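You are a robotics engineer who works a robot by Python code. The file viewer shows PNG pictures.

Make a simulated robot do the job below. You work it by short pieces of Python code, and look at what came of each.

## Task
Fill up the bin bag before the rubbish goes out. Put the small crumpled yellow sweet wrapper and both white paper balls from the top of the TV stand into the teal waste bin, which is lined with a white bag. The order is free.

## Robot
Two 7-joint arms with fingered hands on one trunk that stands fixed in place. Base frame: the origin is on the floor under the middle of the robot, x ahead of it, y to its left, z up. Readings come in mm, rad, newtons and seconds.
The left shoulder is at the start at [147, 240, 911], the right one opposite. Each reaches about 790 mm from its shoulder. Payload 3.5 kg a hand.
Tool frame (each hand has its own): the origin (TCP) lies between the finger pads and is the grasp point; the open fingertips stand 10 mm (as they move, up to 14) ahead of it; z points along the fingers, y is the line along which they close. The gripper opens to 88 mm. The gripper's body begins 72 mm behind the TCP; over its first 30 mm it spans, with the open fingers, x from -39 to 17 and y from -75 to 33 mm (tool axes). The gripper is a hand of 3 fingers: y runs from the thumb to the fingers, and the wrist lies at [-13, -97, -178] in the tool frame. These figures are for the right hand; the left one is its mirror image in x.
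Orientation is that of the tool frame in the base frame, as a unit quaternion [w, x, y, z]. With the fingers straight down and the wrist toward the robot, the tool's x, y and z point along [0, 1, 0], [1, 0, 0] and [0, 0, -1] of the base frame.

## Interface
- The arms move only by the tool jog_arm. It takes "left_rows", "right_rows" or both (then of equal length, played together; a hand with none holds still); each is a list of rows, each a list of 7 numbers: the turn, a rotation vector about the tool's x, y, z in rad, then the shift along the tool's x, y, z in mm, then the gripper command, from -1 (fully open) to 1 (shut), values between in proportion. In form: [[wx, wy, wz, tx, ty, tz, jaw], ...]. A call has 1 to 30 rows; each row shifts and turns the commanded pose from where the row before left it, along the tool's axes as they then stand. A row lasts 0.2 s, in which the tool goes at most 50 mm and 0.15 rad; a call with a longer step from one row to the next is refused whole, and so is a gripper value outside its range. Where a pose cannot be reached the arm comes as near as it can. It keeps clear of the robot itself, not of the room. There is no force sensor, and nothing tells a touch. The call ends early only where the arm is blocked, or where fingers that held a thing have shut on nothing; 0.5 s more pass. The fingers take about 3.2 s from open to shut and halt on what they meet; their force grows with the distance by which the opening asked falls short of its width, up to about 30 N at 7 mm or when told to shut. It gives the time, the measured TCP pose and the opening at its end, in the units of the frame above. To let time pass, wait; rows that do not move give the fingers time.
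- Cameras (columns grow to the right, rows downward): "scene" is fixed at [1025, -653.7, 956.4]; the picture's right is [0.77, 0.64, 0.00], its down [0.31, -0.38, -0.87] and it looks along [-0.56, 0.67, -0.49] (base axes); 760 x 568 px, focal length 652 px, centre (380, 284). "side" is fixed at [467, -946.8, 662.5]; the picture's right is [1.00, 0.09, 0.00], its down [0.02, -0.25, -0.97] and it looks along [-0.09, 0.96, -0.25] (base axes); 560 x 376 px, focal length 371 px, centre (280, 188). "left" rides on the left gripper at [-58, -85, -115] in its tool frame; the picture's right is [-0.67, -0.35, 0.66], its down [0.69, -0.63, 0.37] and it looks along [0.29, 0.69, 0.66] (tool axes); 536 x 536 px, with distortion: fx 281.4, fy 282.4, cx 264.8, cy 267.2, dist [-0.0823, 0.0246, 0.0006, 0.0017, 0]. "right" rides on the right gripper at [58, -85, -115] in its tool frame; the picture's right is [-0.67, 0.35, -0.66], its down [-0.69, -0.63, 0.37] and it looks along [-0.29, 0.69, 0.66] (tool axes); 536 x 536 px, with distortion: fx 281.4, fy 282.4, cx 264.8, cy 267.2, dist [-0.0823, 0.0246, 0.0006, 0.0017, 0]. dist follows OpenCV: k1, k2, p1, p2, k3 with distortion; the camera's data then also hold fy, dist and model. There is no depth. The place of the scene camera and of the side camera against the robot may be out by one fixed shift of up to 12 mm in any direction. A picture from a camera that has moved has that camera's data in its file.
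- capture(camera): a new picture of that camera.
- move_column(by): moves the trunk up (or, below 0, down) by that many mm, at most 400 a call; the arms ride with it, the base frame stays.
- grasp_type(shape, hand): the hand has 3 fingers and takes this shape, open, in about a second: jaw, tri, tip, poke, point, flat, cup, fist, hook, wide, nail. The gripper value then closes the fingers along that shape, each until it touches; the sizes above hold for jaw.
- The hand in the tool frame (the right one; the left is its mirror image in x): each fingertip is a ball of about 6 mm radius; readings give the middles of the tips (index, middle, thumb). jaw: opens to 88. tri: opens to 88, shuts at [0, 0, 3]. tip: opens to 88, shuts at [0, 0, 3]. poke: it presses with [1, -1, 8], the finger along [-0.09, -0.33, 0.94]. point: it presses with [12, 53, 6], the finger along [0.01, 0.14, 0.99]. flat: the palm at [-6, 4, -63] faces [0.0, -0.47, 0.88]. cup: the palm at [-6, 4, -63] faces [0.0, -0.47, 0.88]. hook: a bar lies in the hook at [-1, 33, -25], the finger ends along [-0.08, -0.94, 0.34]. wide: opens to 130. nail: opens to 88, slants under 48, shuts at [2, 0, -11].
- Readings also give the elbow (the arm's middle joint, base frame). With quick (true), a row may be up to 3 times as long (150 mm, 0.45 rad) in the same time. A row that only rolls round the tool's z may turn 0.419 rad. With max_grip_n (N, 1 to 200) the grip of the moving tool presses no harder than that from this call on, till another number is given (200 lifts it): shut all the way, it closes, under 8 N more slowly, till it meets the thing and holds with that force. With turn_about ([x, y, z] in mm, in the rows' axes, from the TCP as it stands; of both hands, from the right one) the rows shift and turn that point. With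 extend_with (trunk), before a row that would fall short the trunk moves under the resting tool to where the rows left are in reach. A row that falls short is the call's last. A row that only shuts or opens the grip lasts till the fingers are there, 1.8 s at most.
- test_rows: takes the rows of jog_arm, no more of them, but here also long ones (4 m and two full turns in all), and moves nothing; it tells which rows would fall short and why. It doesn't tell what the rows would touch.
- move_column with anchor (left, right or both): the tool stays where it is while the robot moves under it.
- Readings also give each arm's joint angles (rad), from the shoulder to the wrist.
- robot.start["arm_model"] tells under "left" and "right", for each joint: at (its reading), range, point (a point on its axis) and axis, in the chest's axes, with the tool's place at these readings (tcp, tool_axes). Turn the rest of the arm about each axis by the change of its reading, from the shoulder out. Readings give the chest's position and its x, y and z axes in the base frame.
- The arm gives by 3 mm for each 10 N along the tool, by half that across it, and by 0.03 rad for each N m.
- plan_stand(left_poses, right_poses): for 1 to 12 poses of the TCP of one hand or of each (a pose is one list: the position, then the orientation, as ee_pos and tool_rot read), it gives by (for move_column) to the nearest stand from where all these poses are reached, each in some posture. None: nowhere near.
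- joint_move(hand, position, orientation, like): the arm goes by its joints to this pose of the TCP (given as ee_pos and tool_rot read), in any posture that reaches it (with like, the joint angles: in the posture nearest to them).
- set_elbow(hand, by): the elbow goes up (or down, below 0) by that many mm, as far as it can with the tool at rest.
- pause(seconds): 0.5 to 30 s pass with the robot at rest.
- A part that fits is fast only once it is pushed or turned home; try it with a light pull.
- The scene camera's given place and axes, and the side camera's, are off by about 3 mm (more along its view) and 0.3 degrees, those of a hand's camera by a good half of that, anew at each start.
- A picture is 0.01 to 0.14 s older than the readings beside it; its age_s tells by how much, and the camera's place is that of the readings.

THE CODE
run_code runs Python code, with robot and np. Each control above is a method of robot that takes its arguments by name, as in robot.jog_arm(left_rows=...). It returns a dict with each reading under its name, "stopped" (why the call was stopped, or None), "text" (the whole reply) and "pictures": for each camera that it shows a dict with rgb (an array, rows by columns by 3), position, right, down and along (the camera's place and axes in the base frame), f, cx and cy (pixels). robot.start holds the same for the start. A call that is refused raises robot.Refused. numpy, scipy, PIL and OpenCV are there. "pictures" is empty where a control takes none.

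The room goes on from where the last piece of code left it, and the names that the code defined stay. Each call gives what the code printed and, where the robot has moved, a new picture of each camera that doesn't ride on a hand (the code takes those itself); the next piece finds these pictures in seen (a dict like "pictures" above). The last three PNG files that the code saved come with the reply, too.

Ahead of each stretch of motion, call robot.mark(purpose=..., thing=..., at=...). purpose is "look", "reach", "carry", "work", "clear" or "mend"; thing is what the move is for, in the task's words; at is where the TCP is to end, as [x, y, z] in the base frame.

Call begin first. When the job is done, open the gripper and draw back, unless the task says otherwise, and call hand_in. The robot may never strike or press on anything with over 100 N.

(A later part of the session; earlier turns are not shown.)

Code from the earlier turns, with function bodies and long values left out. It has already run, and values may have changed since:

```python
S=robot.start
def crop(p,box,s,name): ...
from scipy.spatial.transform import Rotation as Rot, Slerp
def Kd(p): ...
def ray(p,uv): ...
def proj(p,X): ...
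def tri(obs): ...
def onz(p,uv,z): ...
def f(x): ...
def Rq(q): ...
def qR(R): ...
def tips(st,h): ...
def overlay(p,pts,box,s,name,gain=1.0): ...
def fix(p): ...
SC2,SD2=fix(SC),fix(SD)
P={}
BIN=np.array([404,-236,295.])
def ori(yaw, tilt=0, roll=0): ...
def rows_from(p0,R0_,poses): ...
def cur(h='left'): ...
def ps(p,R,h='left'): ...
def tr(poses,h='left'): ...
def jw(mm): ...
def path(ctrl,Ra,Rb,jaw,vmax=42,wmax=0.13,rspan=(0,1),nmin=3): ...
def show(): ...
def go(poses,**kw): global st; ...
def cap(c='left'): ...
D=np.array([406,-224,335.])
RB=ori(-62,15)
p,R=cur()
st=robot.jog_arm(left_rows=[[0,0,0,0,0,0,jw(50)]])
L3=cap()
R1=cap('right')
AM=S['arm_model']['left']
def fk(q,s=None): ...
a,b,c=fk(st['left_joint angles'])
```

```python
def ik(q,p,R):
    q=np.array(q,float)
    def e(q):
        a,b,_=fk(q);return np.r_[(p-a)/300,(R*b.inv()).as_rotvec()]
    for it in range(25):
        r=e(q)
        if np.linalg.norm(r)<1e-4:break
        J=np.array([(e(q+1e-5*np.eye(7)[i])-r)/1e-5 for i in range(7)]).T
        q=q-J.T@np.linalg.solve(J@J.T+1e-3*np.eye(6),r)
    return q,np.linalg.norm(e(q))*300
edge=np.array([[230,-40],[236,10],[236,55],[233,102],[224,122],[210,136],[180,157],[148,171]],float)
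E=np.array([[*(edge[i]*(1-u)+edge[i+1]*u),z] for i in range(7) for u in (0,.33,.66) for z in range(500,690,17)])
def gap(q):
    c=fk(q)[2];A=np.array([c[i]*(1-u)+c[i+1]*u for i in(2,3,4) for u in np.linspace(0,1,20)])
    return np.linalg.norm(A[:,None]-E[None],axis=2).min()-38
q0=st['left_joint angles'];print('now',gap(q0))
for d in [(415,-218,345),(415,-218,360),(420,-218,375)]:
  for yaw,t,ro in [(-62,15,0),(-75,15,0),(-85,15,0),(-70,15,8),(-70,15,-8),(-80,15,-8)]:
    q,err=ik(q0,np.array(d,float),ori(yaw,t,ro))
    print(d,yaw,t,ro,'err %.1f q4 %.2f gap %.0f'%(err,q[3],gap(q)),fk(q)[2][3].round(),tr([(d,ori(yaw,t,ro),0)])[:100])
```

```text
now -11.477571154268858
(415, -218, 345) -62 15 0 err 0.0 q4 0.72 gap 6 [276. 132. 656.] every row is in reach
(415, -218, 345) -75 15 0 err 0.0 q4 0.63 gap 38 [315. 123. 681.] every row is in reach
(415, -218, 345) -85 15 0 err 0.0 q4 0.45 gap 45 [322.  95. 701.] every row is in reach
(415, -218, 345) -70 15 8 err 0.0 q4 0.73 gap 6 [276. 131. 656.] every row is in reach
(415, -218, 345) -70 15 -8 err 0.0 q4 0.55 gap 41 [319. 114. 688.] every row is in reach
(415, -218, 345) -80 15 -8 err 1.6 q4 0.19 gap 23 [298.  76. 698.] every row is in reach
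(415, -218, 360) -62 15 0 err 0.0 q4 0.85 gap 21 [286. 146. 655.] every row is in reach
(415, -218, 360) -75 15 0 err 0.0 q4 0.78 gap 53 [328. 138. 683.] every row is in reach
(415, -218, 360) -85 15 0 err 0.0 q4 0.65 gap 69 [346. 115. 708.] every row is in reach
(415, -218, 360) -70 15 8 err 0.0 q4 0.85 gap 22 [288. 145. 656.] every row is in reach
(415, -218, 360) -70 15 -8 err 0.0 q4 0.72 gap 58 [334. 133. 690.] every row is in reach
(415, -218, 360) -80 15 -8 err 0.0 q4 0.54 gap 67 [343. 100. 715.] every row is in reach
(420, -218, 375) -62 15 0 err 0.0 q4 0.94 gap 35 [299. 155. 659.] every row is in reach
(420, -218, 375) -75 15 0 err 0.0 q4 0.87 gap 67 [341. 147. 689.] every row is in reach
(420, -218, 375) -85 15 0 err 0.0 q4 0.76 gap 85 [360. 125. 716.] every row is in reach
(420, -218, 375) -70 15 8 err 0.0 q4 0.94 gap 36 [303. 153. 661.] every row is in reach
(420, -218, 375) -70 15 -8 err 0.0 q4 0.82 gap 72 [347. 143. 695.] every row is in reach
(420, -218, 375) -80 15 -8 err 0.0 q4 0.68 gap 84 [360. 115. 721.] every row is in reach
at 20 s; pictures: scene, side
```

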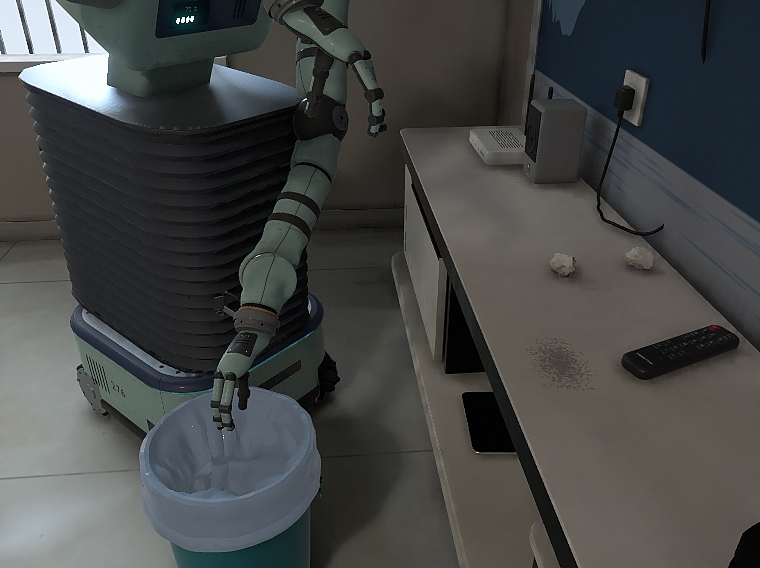

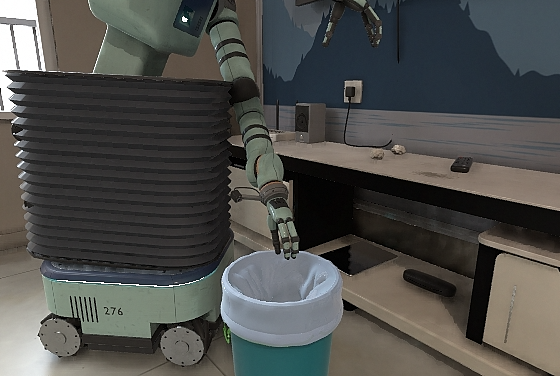

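```python
st=robot.capture(camera='side') if 'left_ee_pos' in robot.capture(camera='side') else st
D=np.array([414,-219,358.]);RB=ori(-78,15)
GA=np.array([662.5,245,469.5]);RA=ori(-15,0);H=GA+[0,0,45]
robot.mark(purpose='reach',thing='white paper ball',at=GA.tolist())
p,R=cur()
pp=path([p,[440,-190,500],[600,120,590],H+[0,0,50],H],R,RA,jw(68))
print(np.array([a for a,_,_ in pp]).round())
go(pp)
L4=cap();R1=cap('right')
overlay(L4,[GA,P['B'],*tips(st,'left')],(0,0,536,536),2,'a.png',1.5);
overlay(R1,[],(0,390,200,536),6,'b.png',1.5);
```

```text
[[ 410. -224.  344.]
 [ 416. -216.  366.]
 [ 429. -196.  398.]
 [ 443. -171.  426.]
 [ 459. -143.  450.]
 [ 476. -113.  471.]
 [ 493.  -82.  489.]
 [ 510.  -49.  504.]
 [ 528.  -16.  518.]
 [ 546.   18.  529.]
 [ 564.   53.  539.]
 [ 582.   88.  546.]
 [ 601.  123.  551.]
 [ 619.  159.  553.]
 [ 637.  195.  550.]
 [ 654.  229.  539.]
 [ 662.  244.  522.]
 [ 662.  245.  514.]]
18 rows
t 24.4 stopped None pos [662.6, 246.5, 511.4] rot [0.003, 0.794, 0.608, -0.001] open 67.3 
 tips [[-4.2, 39.8, 3.6], [9.5, 40.2, 2.5], [0.3, -41.4, 2.4]] elbow [336.2, 437.5, 773.1] q [1.058, 1.002, -0.873, 1.513, 0.976, -0.874, 0.84] chest [108.0, -0.4, 930.0]
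at 24 s; pictures: scene, side, a.png, b.png
```

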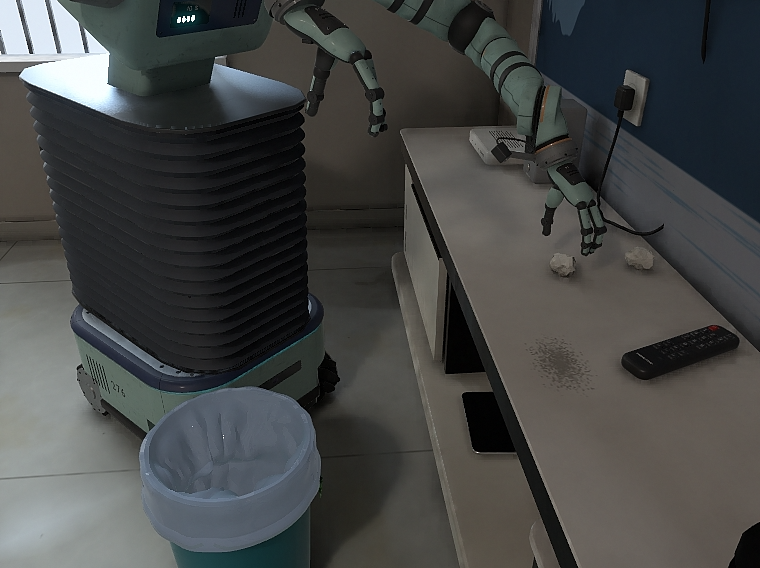

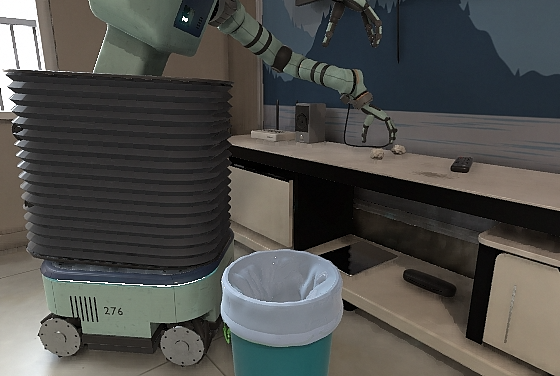

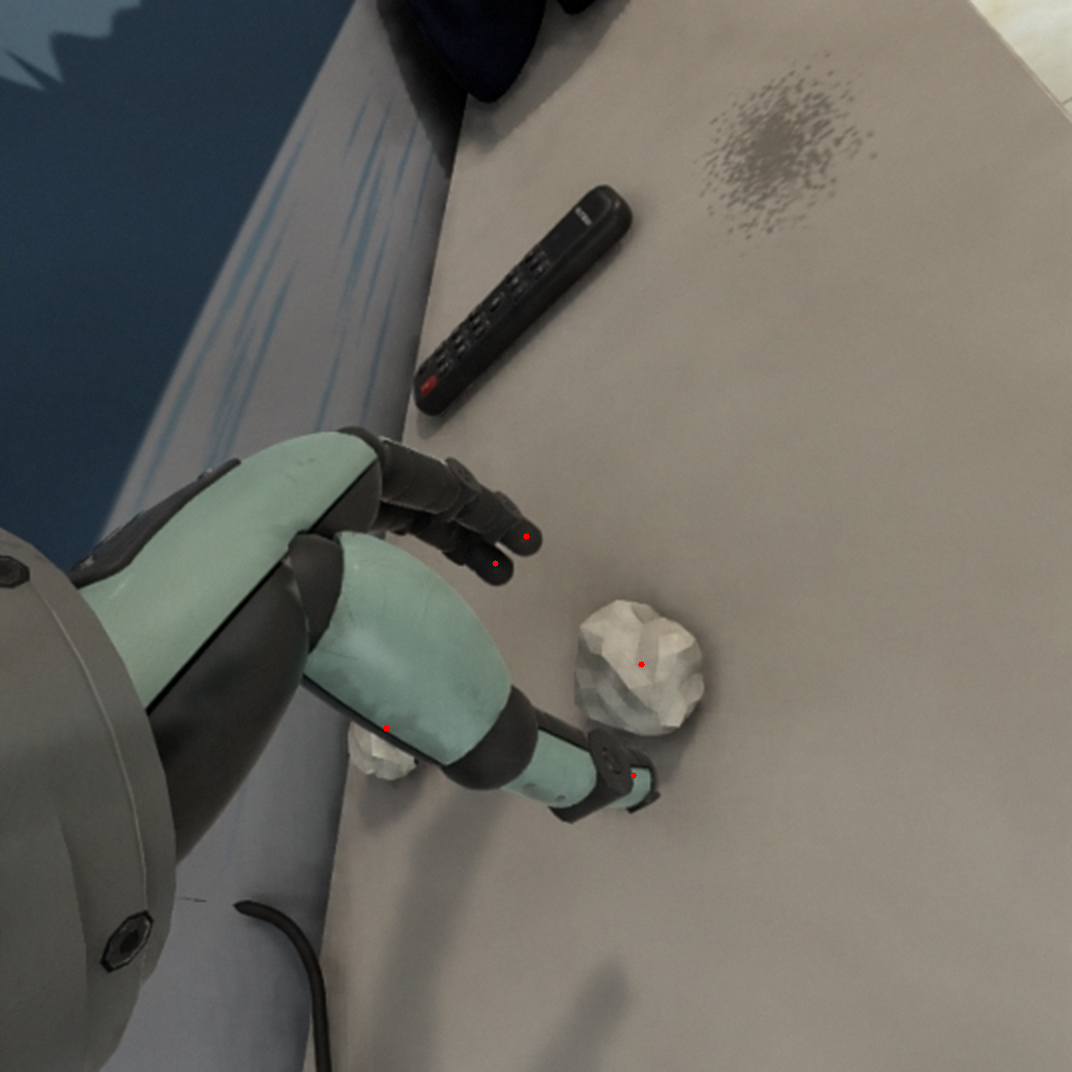

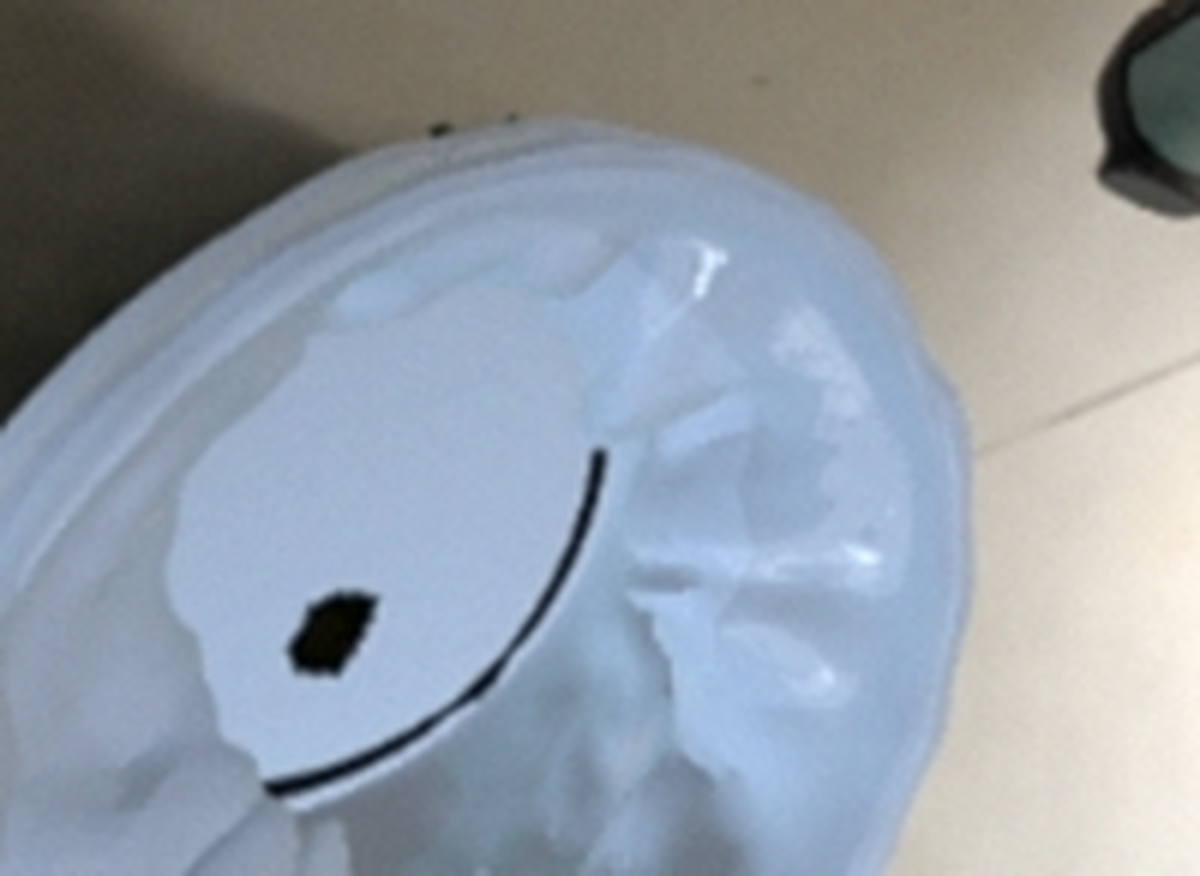

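```python
p,R=cur();GA=np.array([662.3,245.5,470.])
go(path([p,GA],R,RA,jw(68),vmax=20)+[(GA,RA,1.0)],max_grip_n=8)
overlay(cap(),[],(170,190,400,420),4,'a.png',1.5)
overlay(fix(cap('scene')),[],(510,200,640,300),8,'b.png',1.5);
```

```text
5 rows
t 27.5 stopped None pos [663.0, 246.8, 469.4] rot [-0.001, 0.792, 0.611, -0.001] open 28.7 
 tips [[-4.7, 17.0, 2.6], [9.1, 20.4, 2.8], [-1.2, -15.4, 1.6]] elbow [336.6, 422.6, 754.1] q [1.031, 0.916, -0.89, 1.389, 0.901, -0.792, 0.799] chest [108.0, -0.4, 930.0]
at 28 s; pictures: scene, side, a.png, b.png
```

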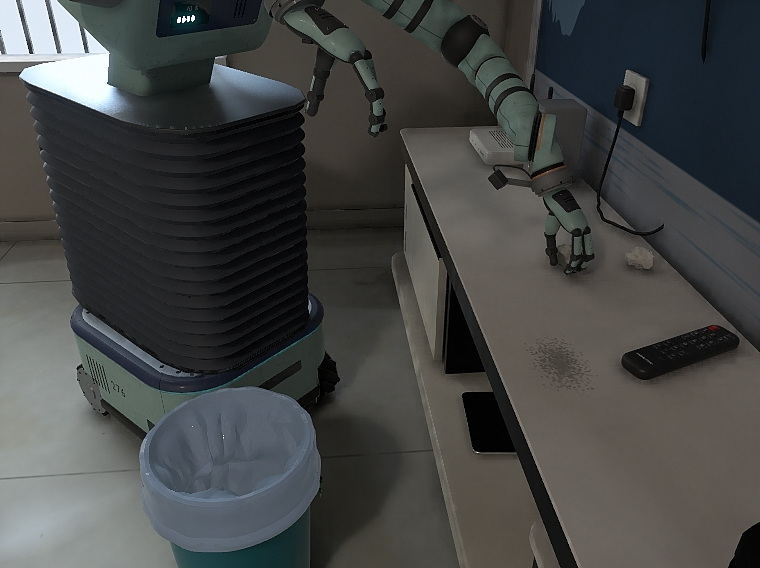

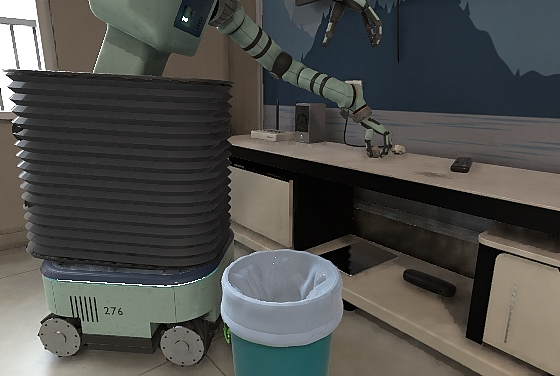

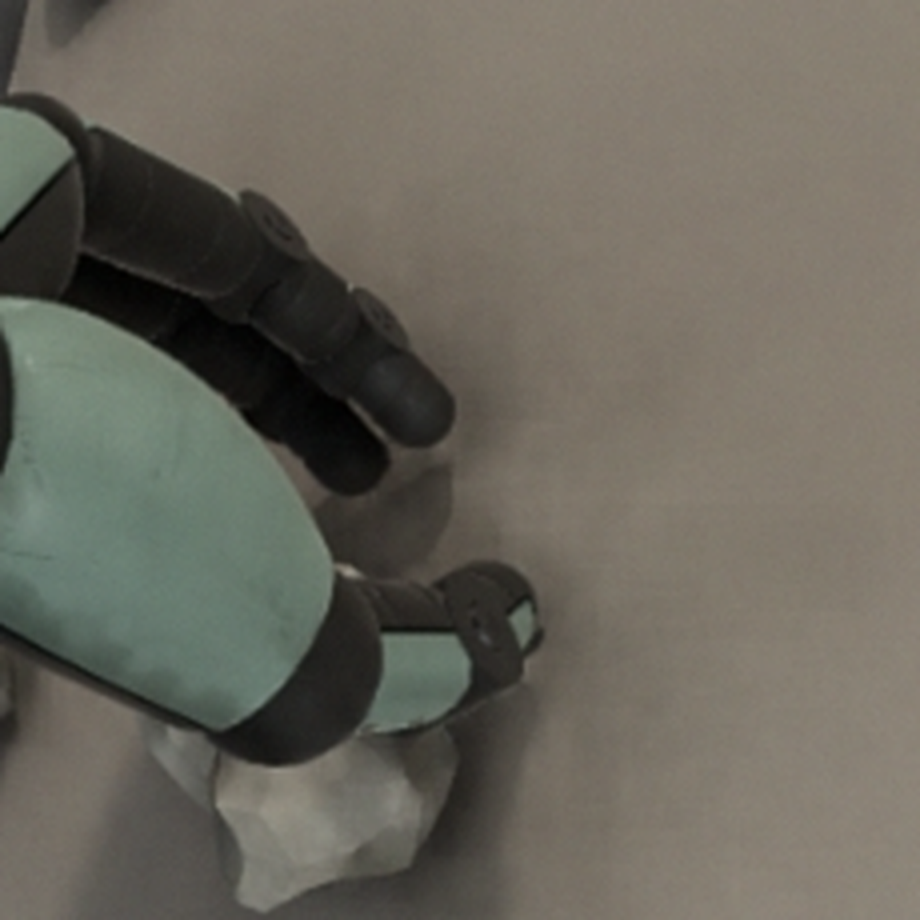

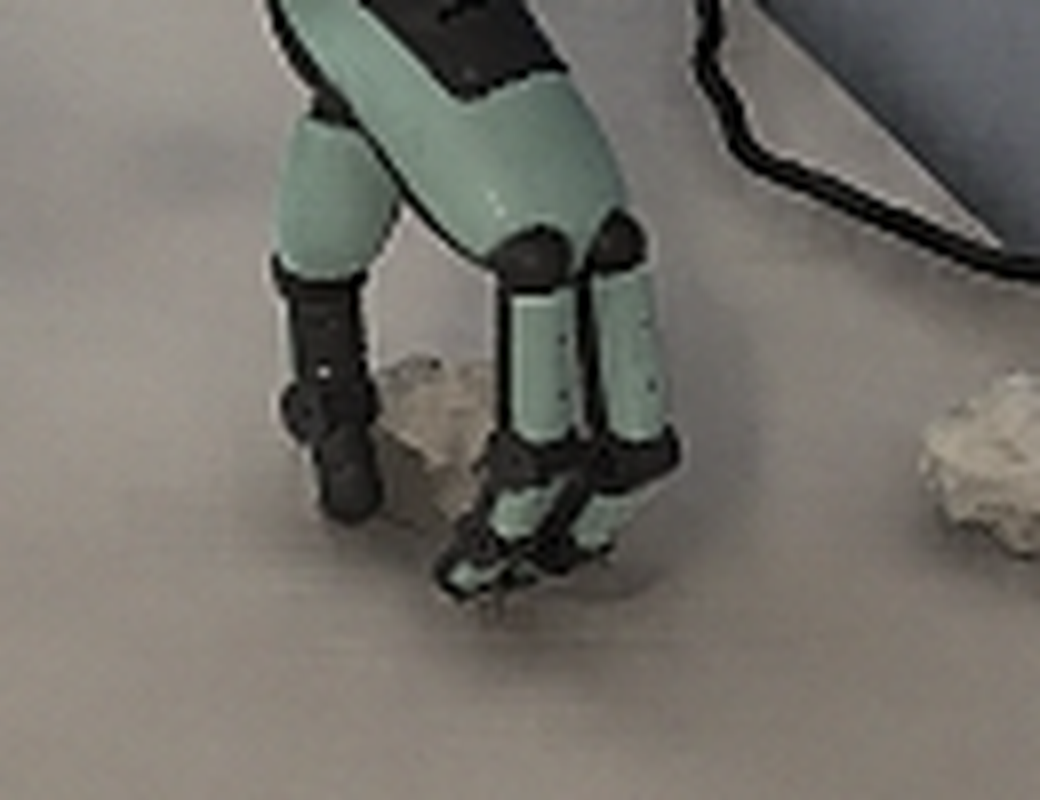

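```python
L5=cap();S5=fix(cap('scene'));D5=fix(cap('side'))
print(st['text'])
overlay(L5,[],(170,230,400,460),4,'a.png',1.5)
overlay(S5,[],(510,200,640,300),8,'b.png',1.5);
overlay(D5,[],(340,115,420,175),12,'c.png',1.3);
```

```text
t: 27.5
left_ee_pos: [663.0, 246.8, 469.4]
left_tool_rot: [-0.001, 0.792, 0.611, -0.001]
left_opening: 28.7
left_shape: jaw
left_fingertips: [[-4.7, 17.0, 2.6], [9.1, 20.4, 2.8], [-1.2, -15.4, 1.6]]
left_joint angles: [1.031, 0.916, -0.89, 1.389, 0.901, -0.792, 0.799]
left_elbow: [336.6, 422.6, 754.1]
right_ee_pos: [534.1, -116.2, 756.9]
right_tool_rot: [0.0, 0.707, 0.707, -0.001]
right_opening: 87.4
right_shape: jaw
right_fingertips: [[4.9, 48.8, 2.0], [-8.2, 50.0, 2.3], [0.6, -49.9, 1.3]]
right_joint angles: [2.023, 1.194, -1.443, 2.334, -2.655, 1.723, -1.986]
right_elbow: [404.2, -412.8, 984.1]
left joints allow a turn about the tool's z of: [0.175, -2.094]
trunk travel left (down, up): [-35.0, 419.0]
chest position: [108.0, -0.4, 930.0]
chest axes: [[0.8946, -0.0001, -0.4468], [0.0, 1.0, -0.0003], [0.4468, 0.0003, 0.8946]]
at 29 s; pictures: a.png, b.png, c.png
```

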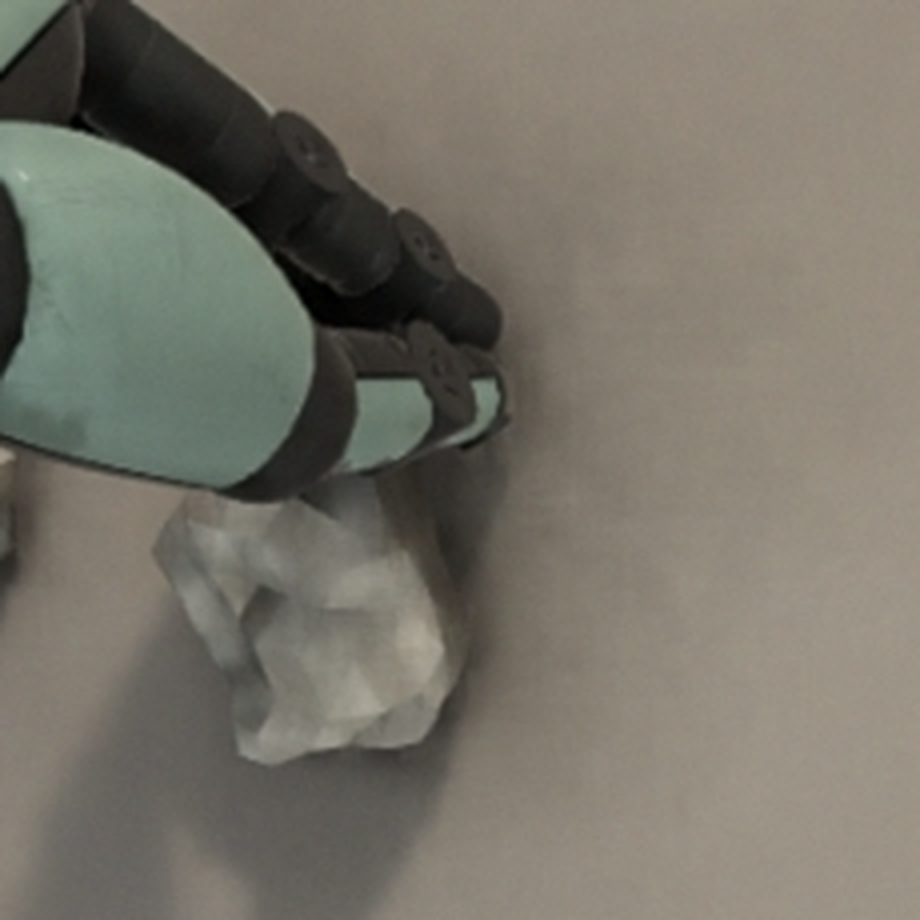

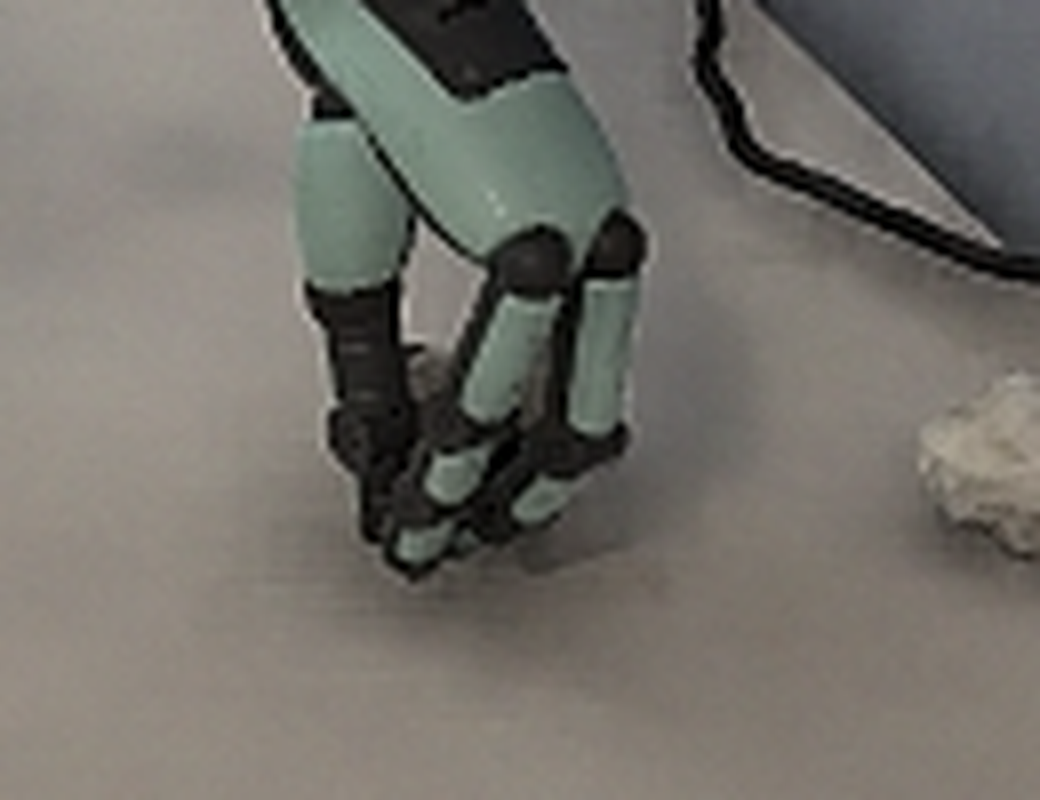

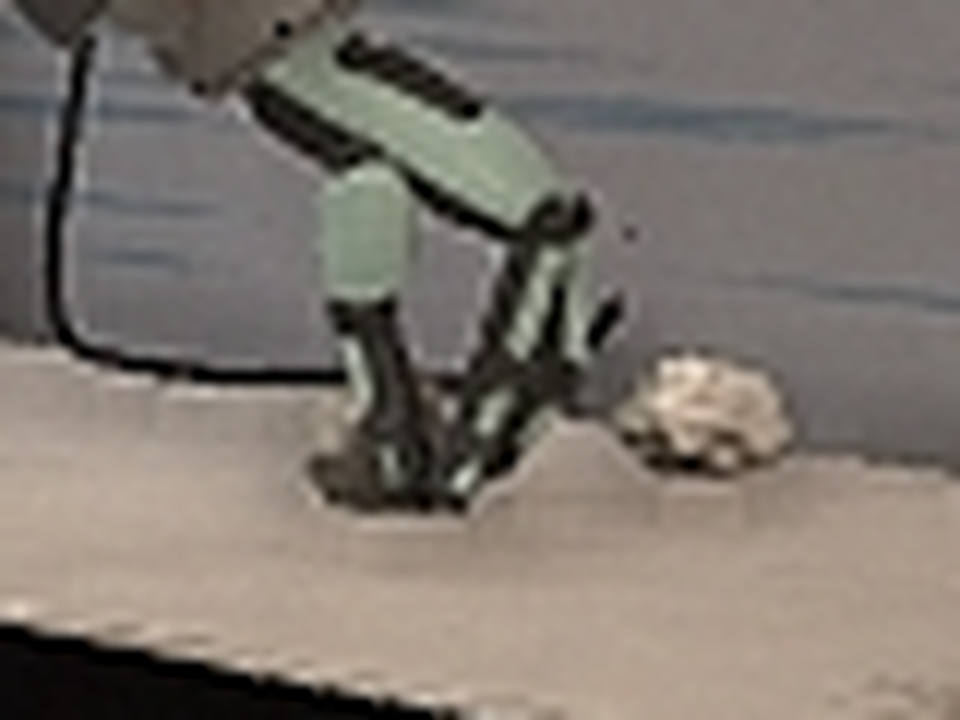

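```python
A2=onz(L5,(170+312/4,230+607/4),469);print(A2,tri([(L5,(170+312/4,230+607/4)),(D5,(340+385/12,115+445/12))]))
p,R=cur();print(R.inv().apply(A2-p))
H=A2+[0,0,45]
robot.mark(purpose='mend',thing='white paper ball',at=A2.tolist())
RA=ori(-5,0)
pp=path([p,p+[0,-3,45],H],R,RA,lambda s:1.0 if s<0.15 else jw(68),vmax=9)
go(pp)
```

```text
[653.7  282.19 469.  ] (array([653.507, 281.961, 469.438]), [array([ 0.091, -0.003,  0.068]), array([-0.091,  0.003, -0.068])])
[ 31.871 -17.976   0.439]
10 rows
t 29.2 stopped stopped in row 1 (left hand): the held thing left the tool; the commanded pose is now the measured one pos [663.0, 246.8, 469.4] rot [-0.001, 0.792, 0.611, -0.001] open 0.0 
 tips [[-6.2, 3.1, 3.2], [9.1, 1.8, 2.6], [0.2, -4.3, 1.9]] elbow [336.6, 422.6, 754.1] q [1.031, 0.916, -0.89, 1.389, 0.901, -0.792, 0.799] chest [108.0, -0.4, 930.0]
at 29 s; pictures: scene, side
```

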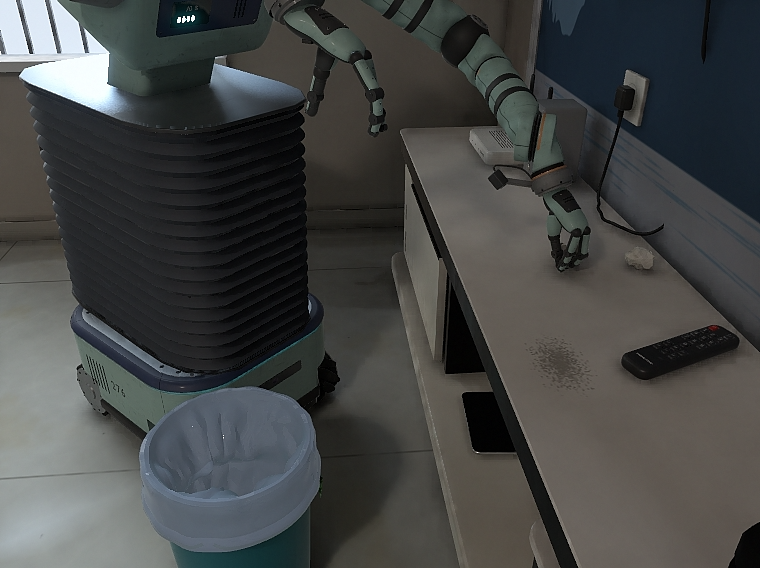

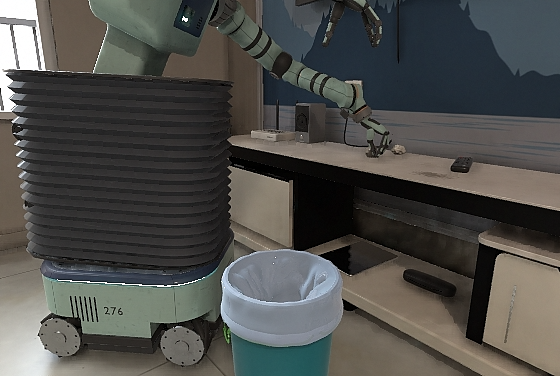

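```python
L6=cap();S6=fix(cap('scene'));D6=fix(cap('side'))
def around(p,X,half,s,name,gain=1.5,pts=None):
    u,v=proj(p,X)[0];box=(int(u-half),int(v-half),int(u-half)+2*half,int(v-half)+2*half);print(name,box,s)
    return overlay(p,[X] if pts is None else pts,box,s,name,gain)
around(L6,A2,55,9,'a.png');around(S6,A2,25,20,'b.png');around(D6,A2,14,30,'c.png',1.3);
```

```text
a.png (193, 326, 303, 436) 9
b.png (542, 233, 592, 283) 20
c.png (358, 138, 386, 166) 30
at 29 s; pictures: a.png, b.png, c.png
```

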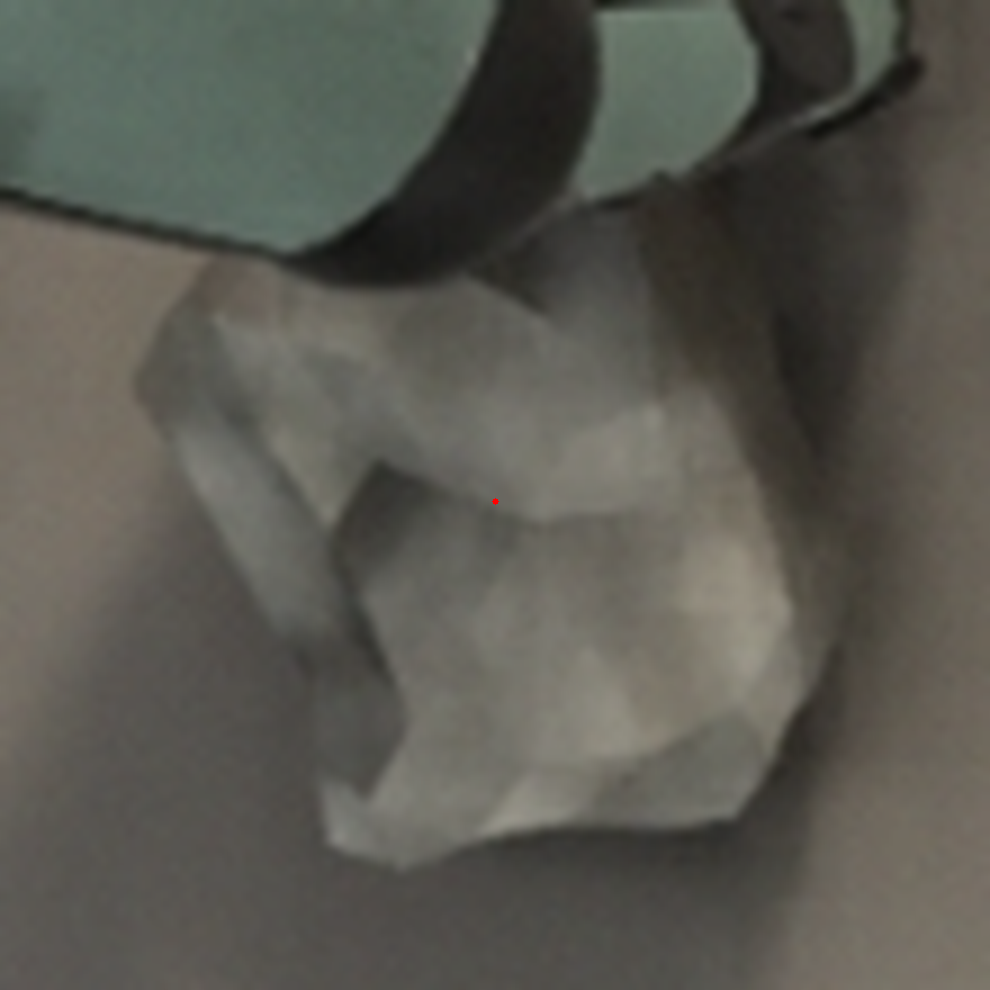

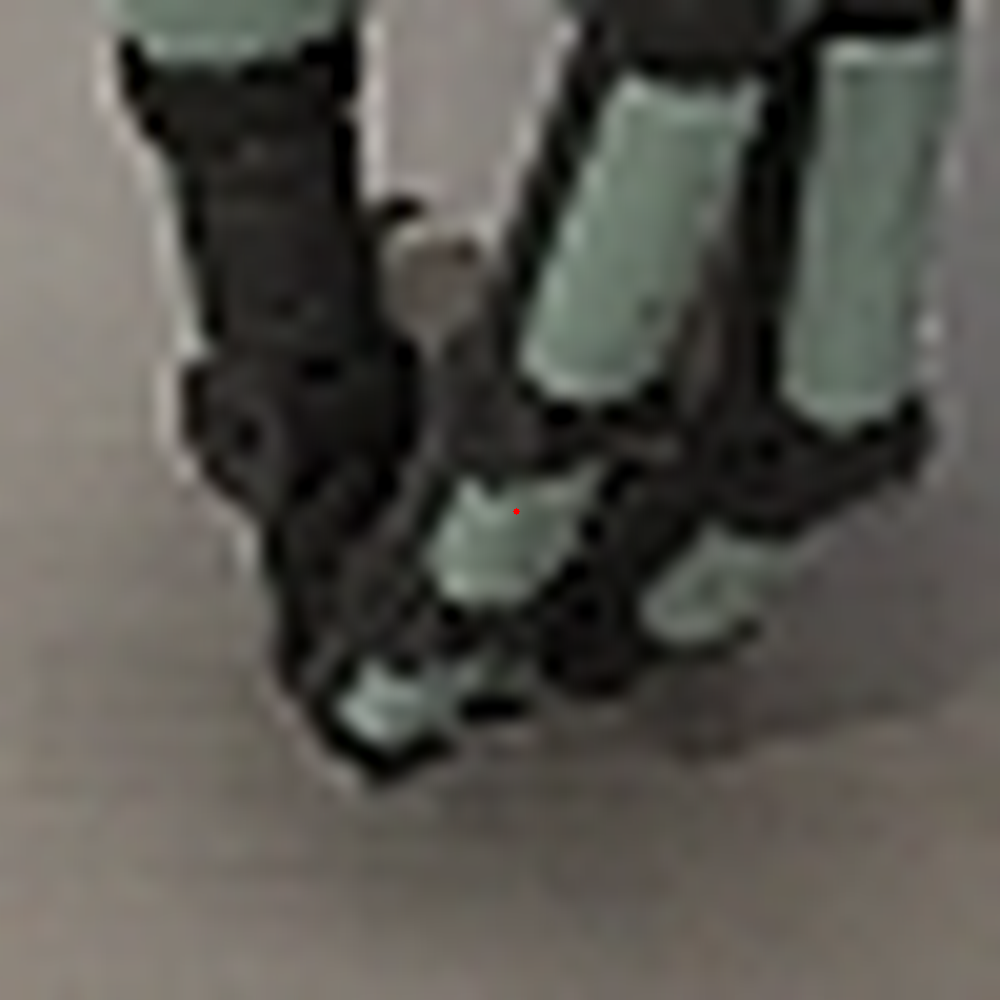

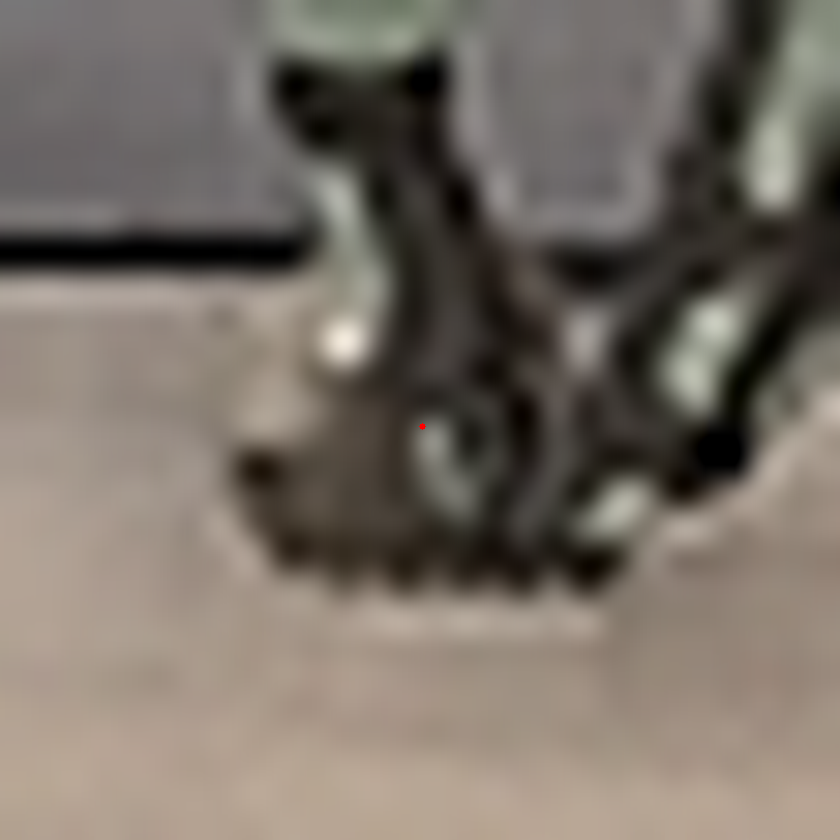

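```python
def L6p(u,v,z): return onz(L6,(193+u/9,326+v/9),z)
for nm,a,b,z in [('left edge',(140,390),(325,770),478),('right top edge',(650,230),(800,650),475),('right bottom edge',(715,190),(850,600),457)]:
    a,b=L6p(*a,z),L6p(*b,z);print(nm,a,b,np.degrees(np.arctan2(*(a-b)[[1,0]])))
print(ray(L6,(248,381)))
for yaw in (10,30,45,60,75,90):
    print(yaw,tr([(A2+[0,0,45],ori(yaw),0),(A2,ori(yaw),0)]))
    q=st['left_joint angles']
    for y in np.linspace(-15,yaw,8): q,e=ik(q,A2,ori(y))
    print('   ',q,e,fk(q)[2][3])
```

```text
left edge [674.694 294.16  478.   ] [645.455 295.012 478.   ] -1.6682011145704514
right top edge [651.363 260.883 475.   ] [628.373 268.515 475.   ] -18.363454573892884
right bottom edge [663.167 263.674 457.   ] [638.123 273.378 457.   ] -21.18115095449119
(array([565.7, 212.3, 583.6]), array([ 0.55 ,  0.434, -0.714]))
10 every row is in reach
    [ 0.927  0.856 -0.736  1.425  0.678 -1.084  1.323] 0.002116676643439399 [317.708 415.186 729.705]
30 every row is in reach
    [ 0.924  0.729 -0.649  1.398  0.609 -1.406  1.7  ] 0.00514086969464082 [321.042 386.239 708.188]
45 every row is in reach
    [ 0.945  0.624 -0.581  1.333  0.592 -1.629  1.946] 0.009760977456431298 [327.977 358.693 696.011]
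60 every row is in reach
    [ 0.983  0.516 -0.502  1.23   0.585 -1.823  2.176] 0.02163574837570122 [338.265 327.96  689.309]
75 every row is in reach
    [ 1.043  0.415 -0.411  1.088  0.579 -1.979  2.398] 0.0005142575641079481 [352.342 296.496 690.294]
90 every row is in reach
    [ 1.129  0.33  -0.312  0.904  0.575 -2.086  2.615] 0.0021433763769886397 [371.02  267.108 701.173]
at 29 s; pictures: scene, side
```

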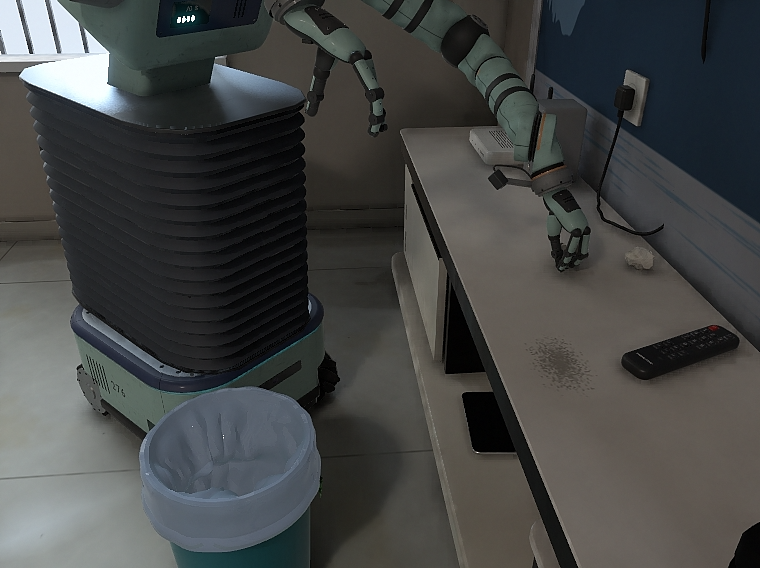

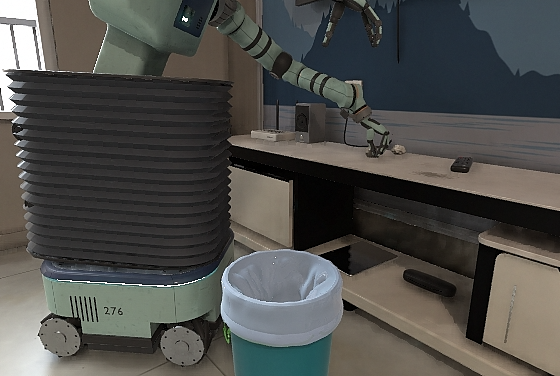

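```python
robot.mark(purpose='mend',thing='white paper ball',at=A2.tolist())
p,R=cur();RA=ori(70,0);H=A2+[0,0,45]
pp=path([p,p+[0,-5,50],H],R,RA,jw(60),vmax=12,wmax=0.145,rspan=(0.05,1))
if go(pp,max_grip_n=4):
    L6=cap();S6=fix(cap('scene'));D6=fix(cap('side'))
    around(L6,A2,55,9,'a.png');around(S6,A2,25,20,'b.png');around(D6,A2,14,30,'c.png',1.3);
```

```text
16 rows
t 32.8 stopped None pos [651.3, 280.2, 514.3] rot [0.0, 0.174, 0.985, 0.001] open 59.0 
 tips [[-4.7, 35.9, 2.8], [8.0, 35.0, 3.8], [-0.3, -36.6, 1.2]] elbow [343.7, 318.9, 690.8] q [1.009, 0.489, -0.405, 1.332, 0.726, -2.175, 2.41] chest [109.4, -0.1, 928.6]
a.png (266, 279, 376, 389) 9
b.png (542, 233, 592, 283) 20
c.png (358, 138, 386, 166) 30
at 33 s; pictures: scene, side, a.png, b.png, c.png
```

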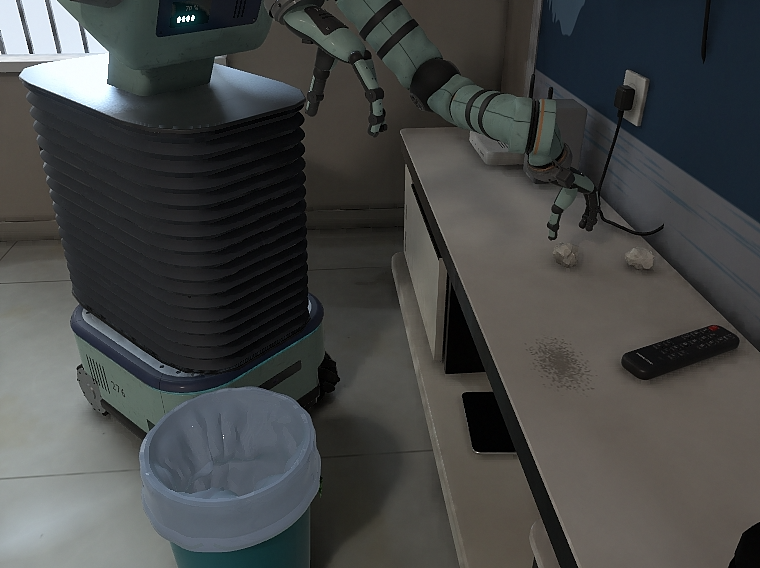

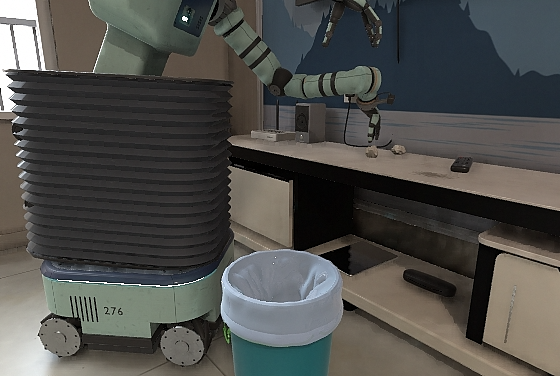

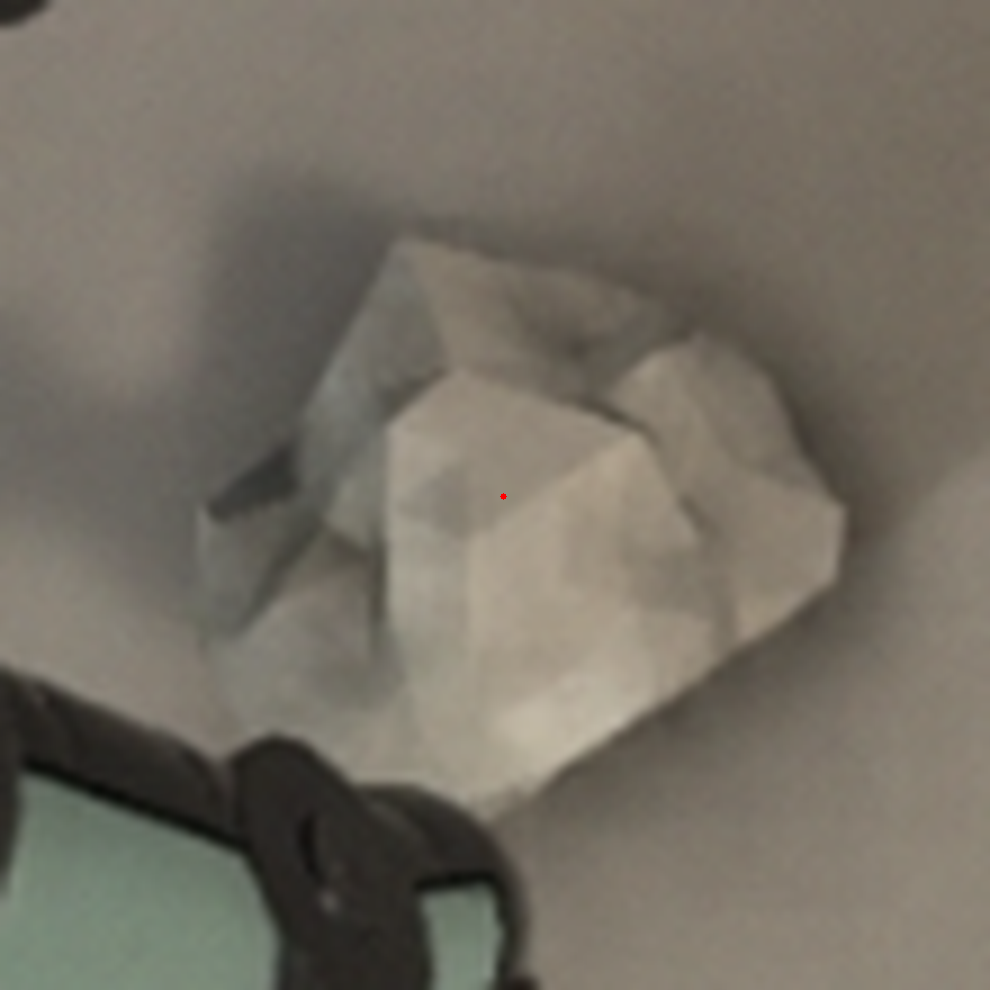

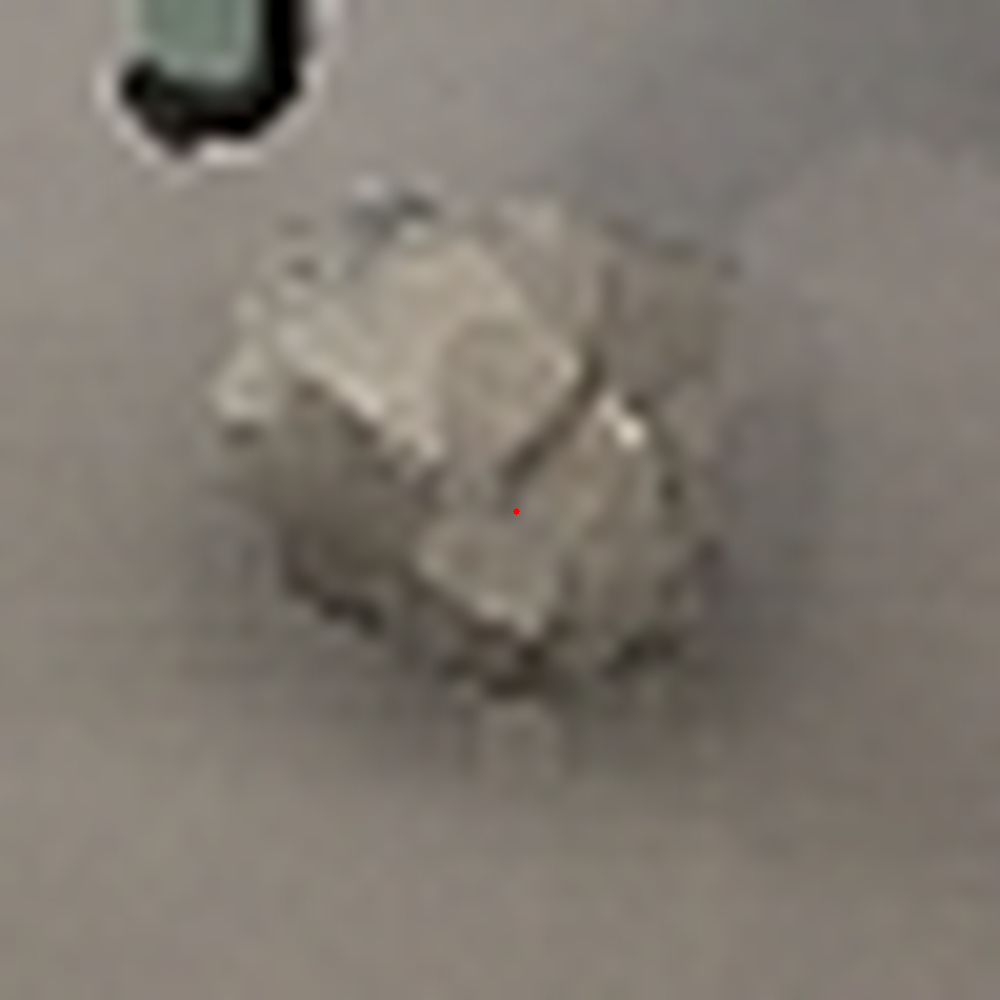

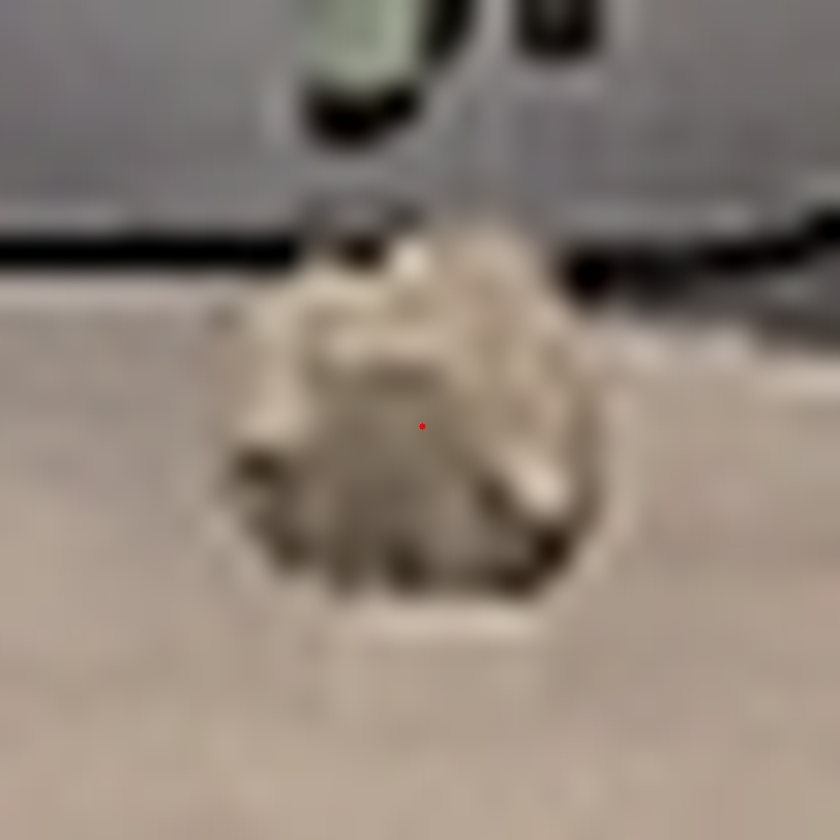

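```python
X,res=tri([(L5,(170+312/4,230+607/4)),(L6,(266+512/9,279+530/9))]);print(X,res)
for a,b,z in [((500,815),(835,580),470),((205,510),(405,240),468)]:
    a=onz(L6,(266+a[0]/9,279+a[1]/9),z);b=onz(L6,(266+b[0]/9,279+b[1]/9),z);print(a,b,np.degrees(np.arctan2(*(b-a)[[1,0]])))
RA=ori(74,0)
G=np.array([X[0],X[1],469.5])-RA.apply([0.5,0,0]);print(G)
p,R=cur()
robot.mark(purpose='mend',thing='white paper ball',at=G.tolist())
go(path([p,G],R,RA,jw(59),vmax=20)+[(G,RA,1.0)],max_grip_n=3)
overlay(cap(),[],(170,190,400,420),4,'a.png',1.5)
overlay(fix(cap('scene')),[],(510,200,640,300),8,'b.png',1.5);
```

```text
[652.317 280.346 470.338] [array([-0.003, -0.748, -0.459]), array([0.003, 0.748, 0.459])]
[636.081 268.653 470.   ] [662.607 257.167 470.   ] -23.41384451884363
[638.256 305.329 468.   ] [665.063 302.251 468.   ] -6.549523613212783
[652.798 280.208 469.5  ]
5 rows
t 35.7 stopped None pos [653.9, 282.6, 468.7] rot [0.0, 0.137, 0.991, -0.001] open 22.1 
 tips [[-5.2, 15.0, 3.5], [11.1, 15.3, 4.4], [-0.2, -20.7, 2.5]] elbow [351.5, 306.6, 691.5] q [1.037, 0.449, -0.457, 1.14, 0.642, -2.009, 2.433] chest [109.4, -0.2, 928.5]
at 36 s; pictures: scene, side, a.png, b.png
```

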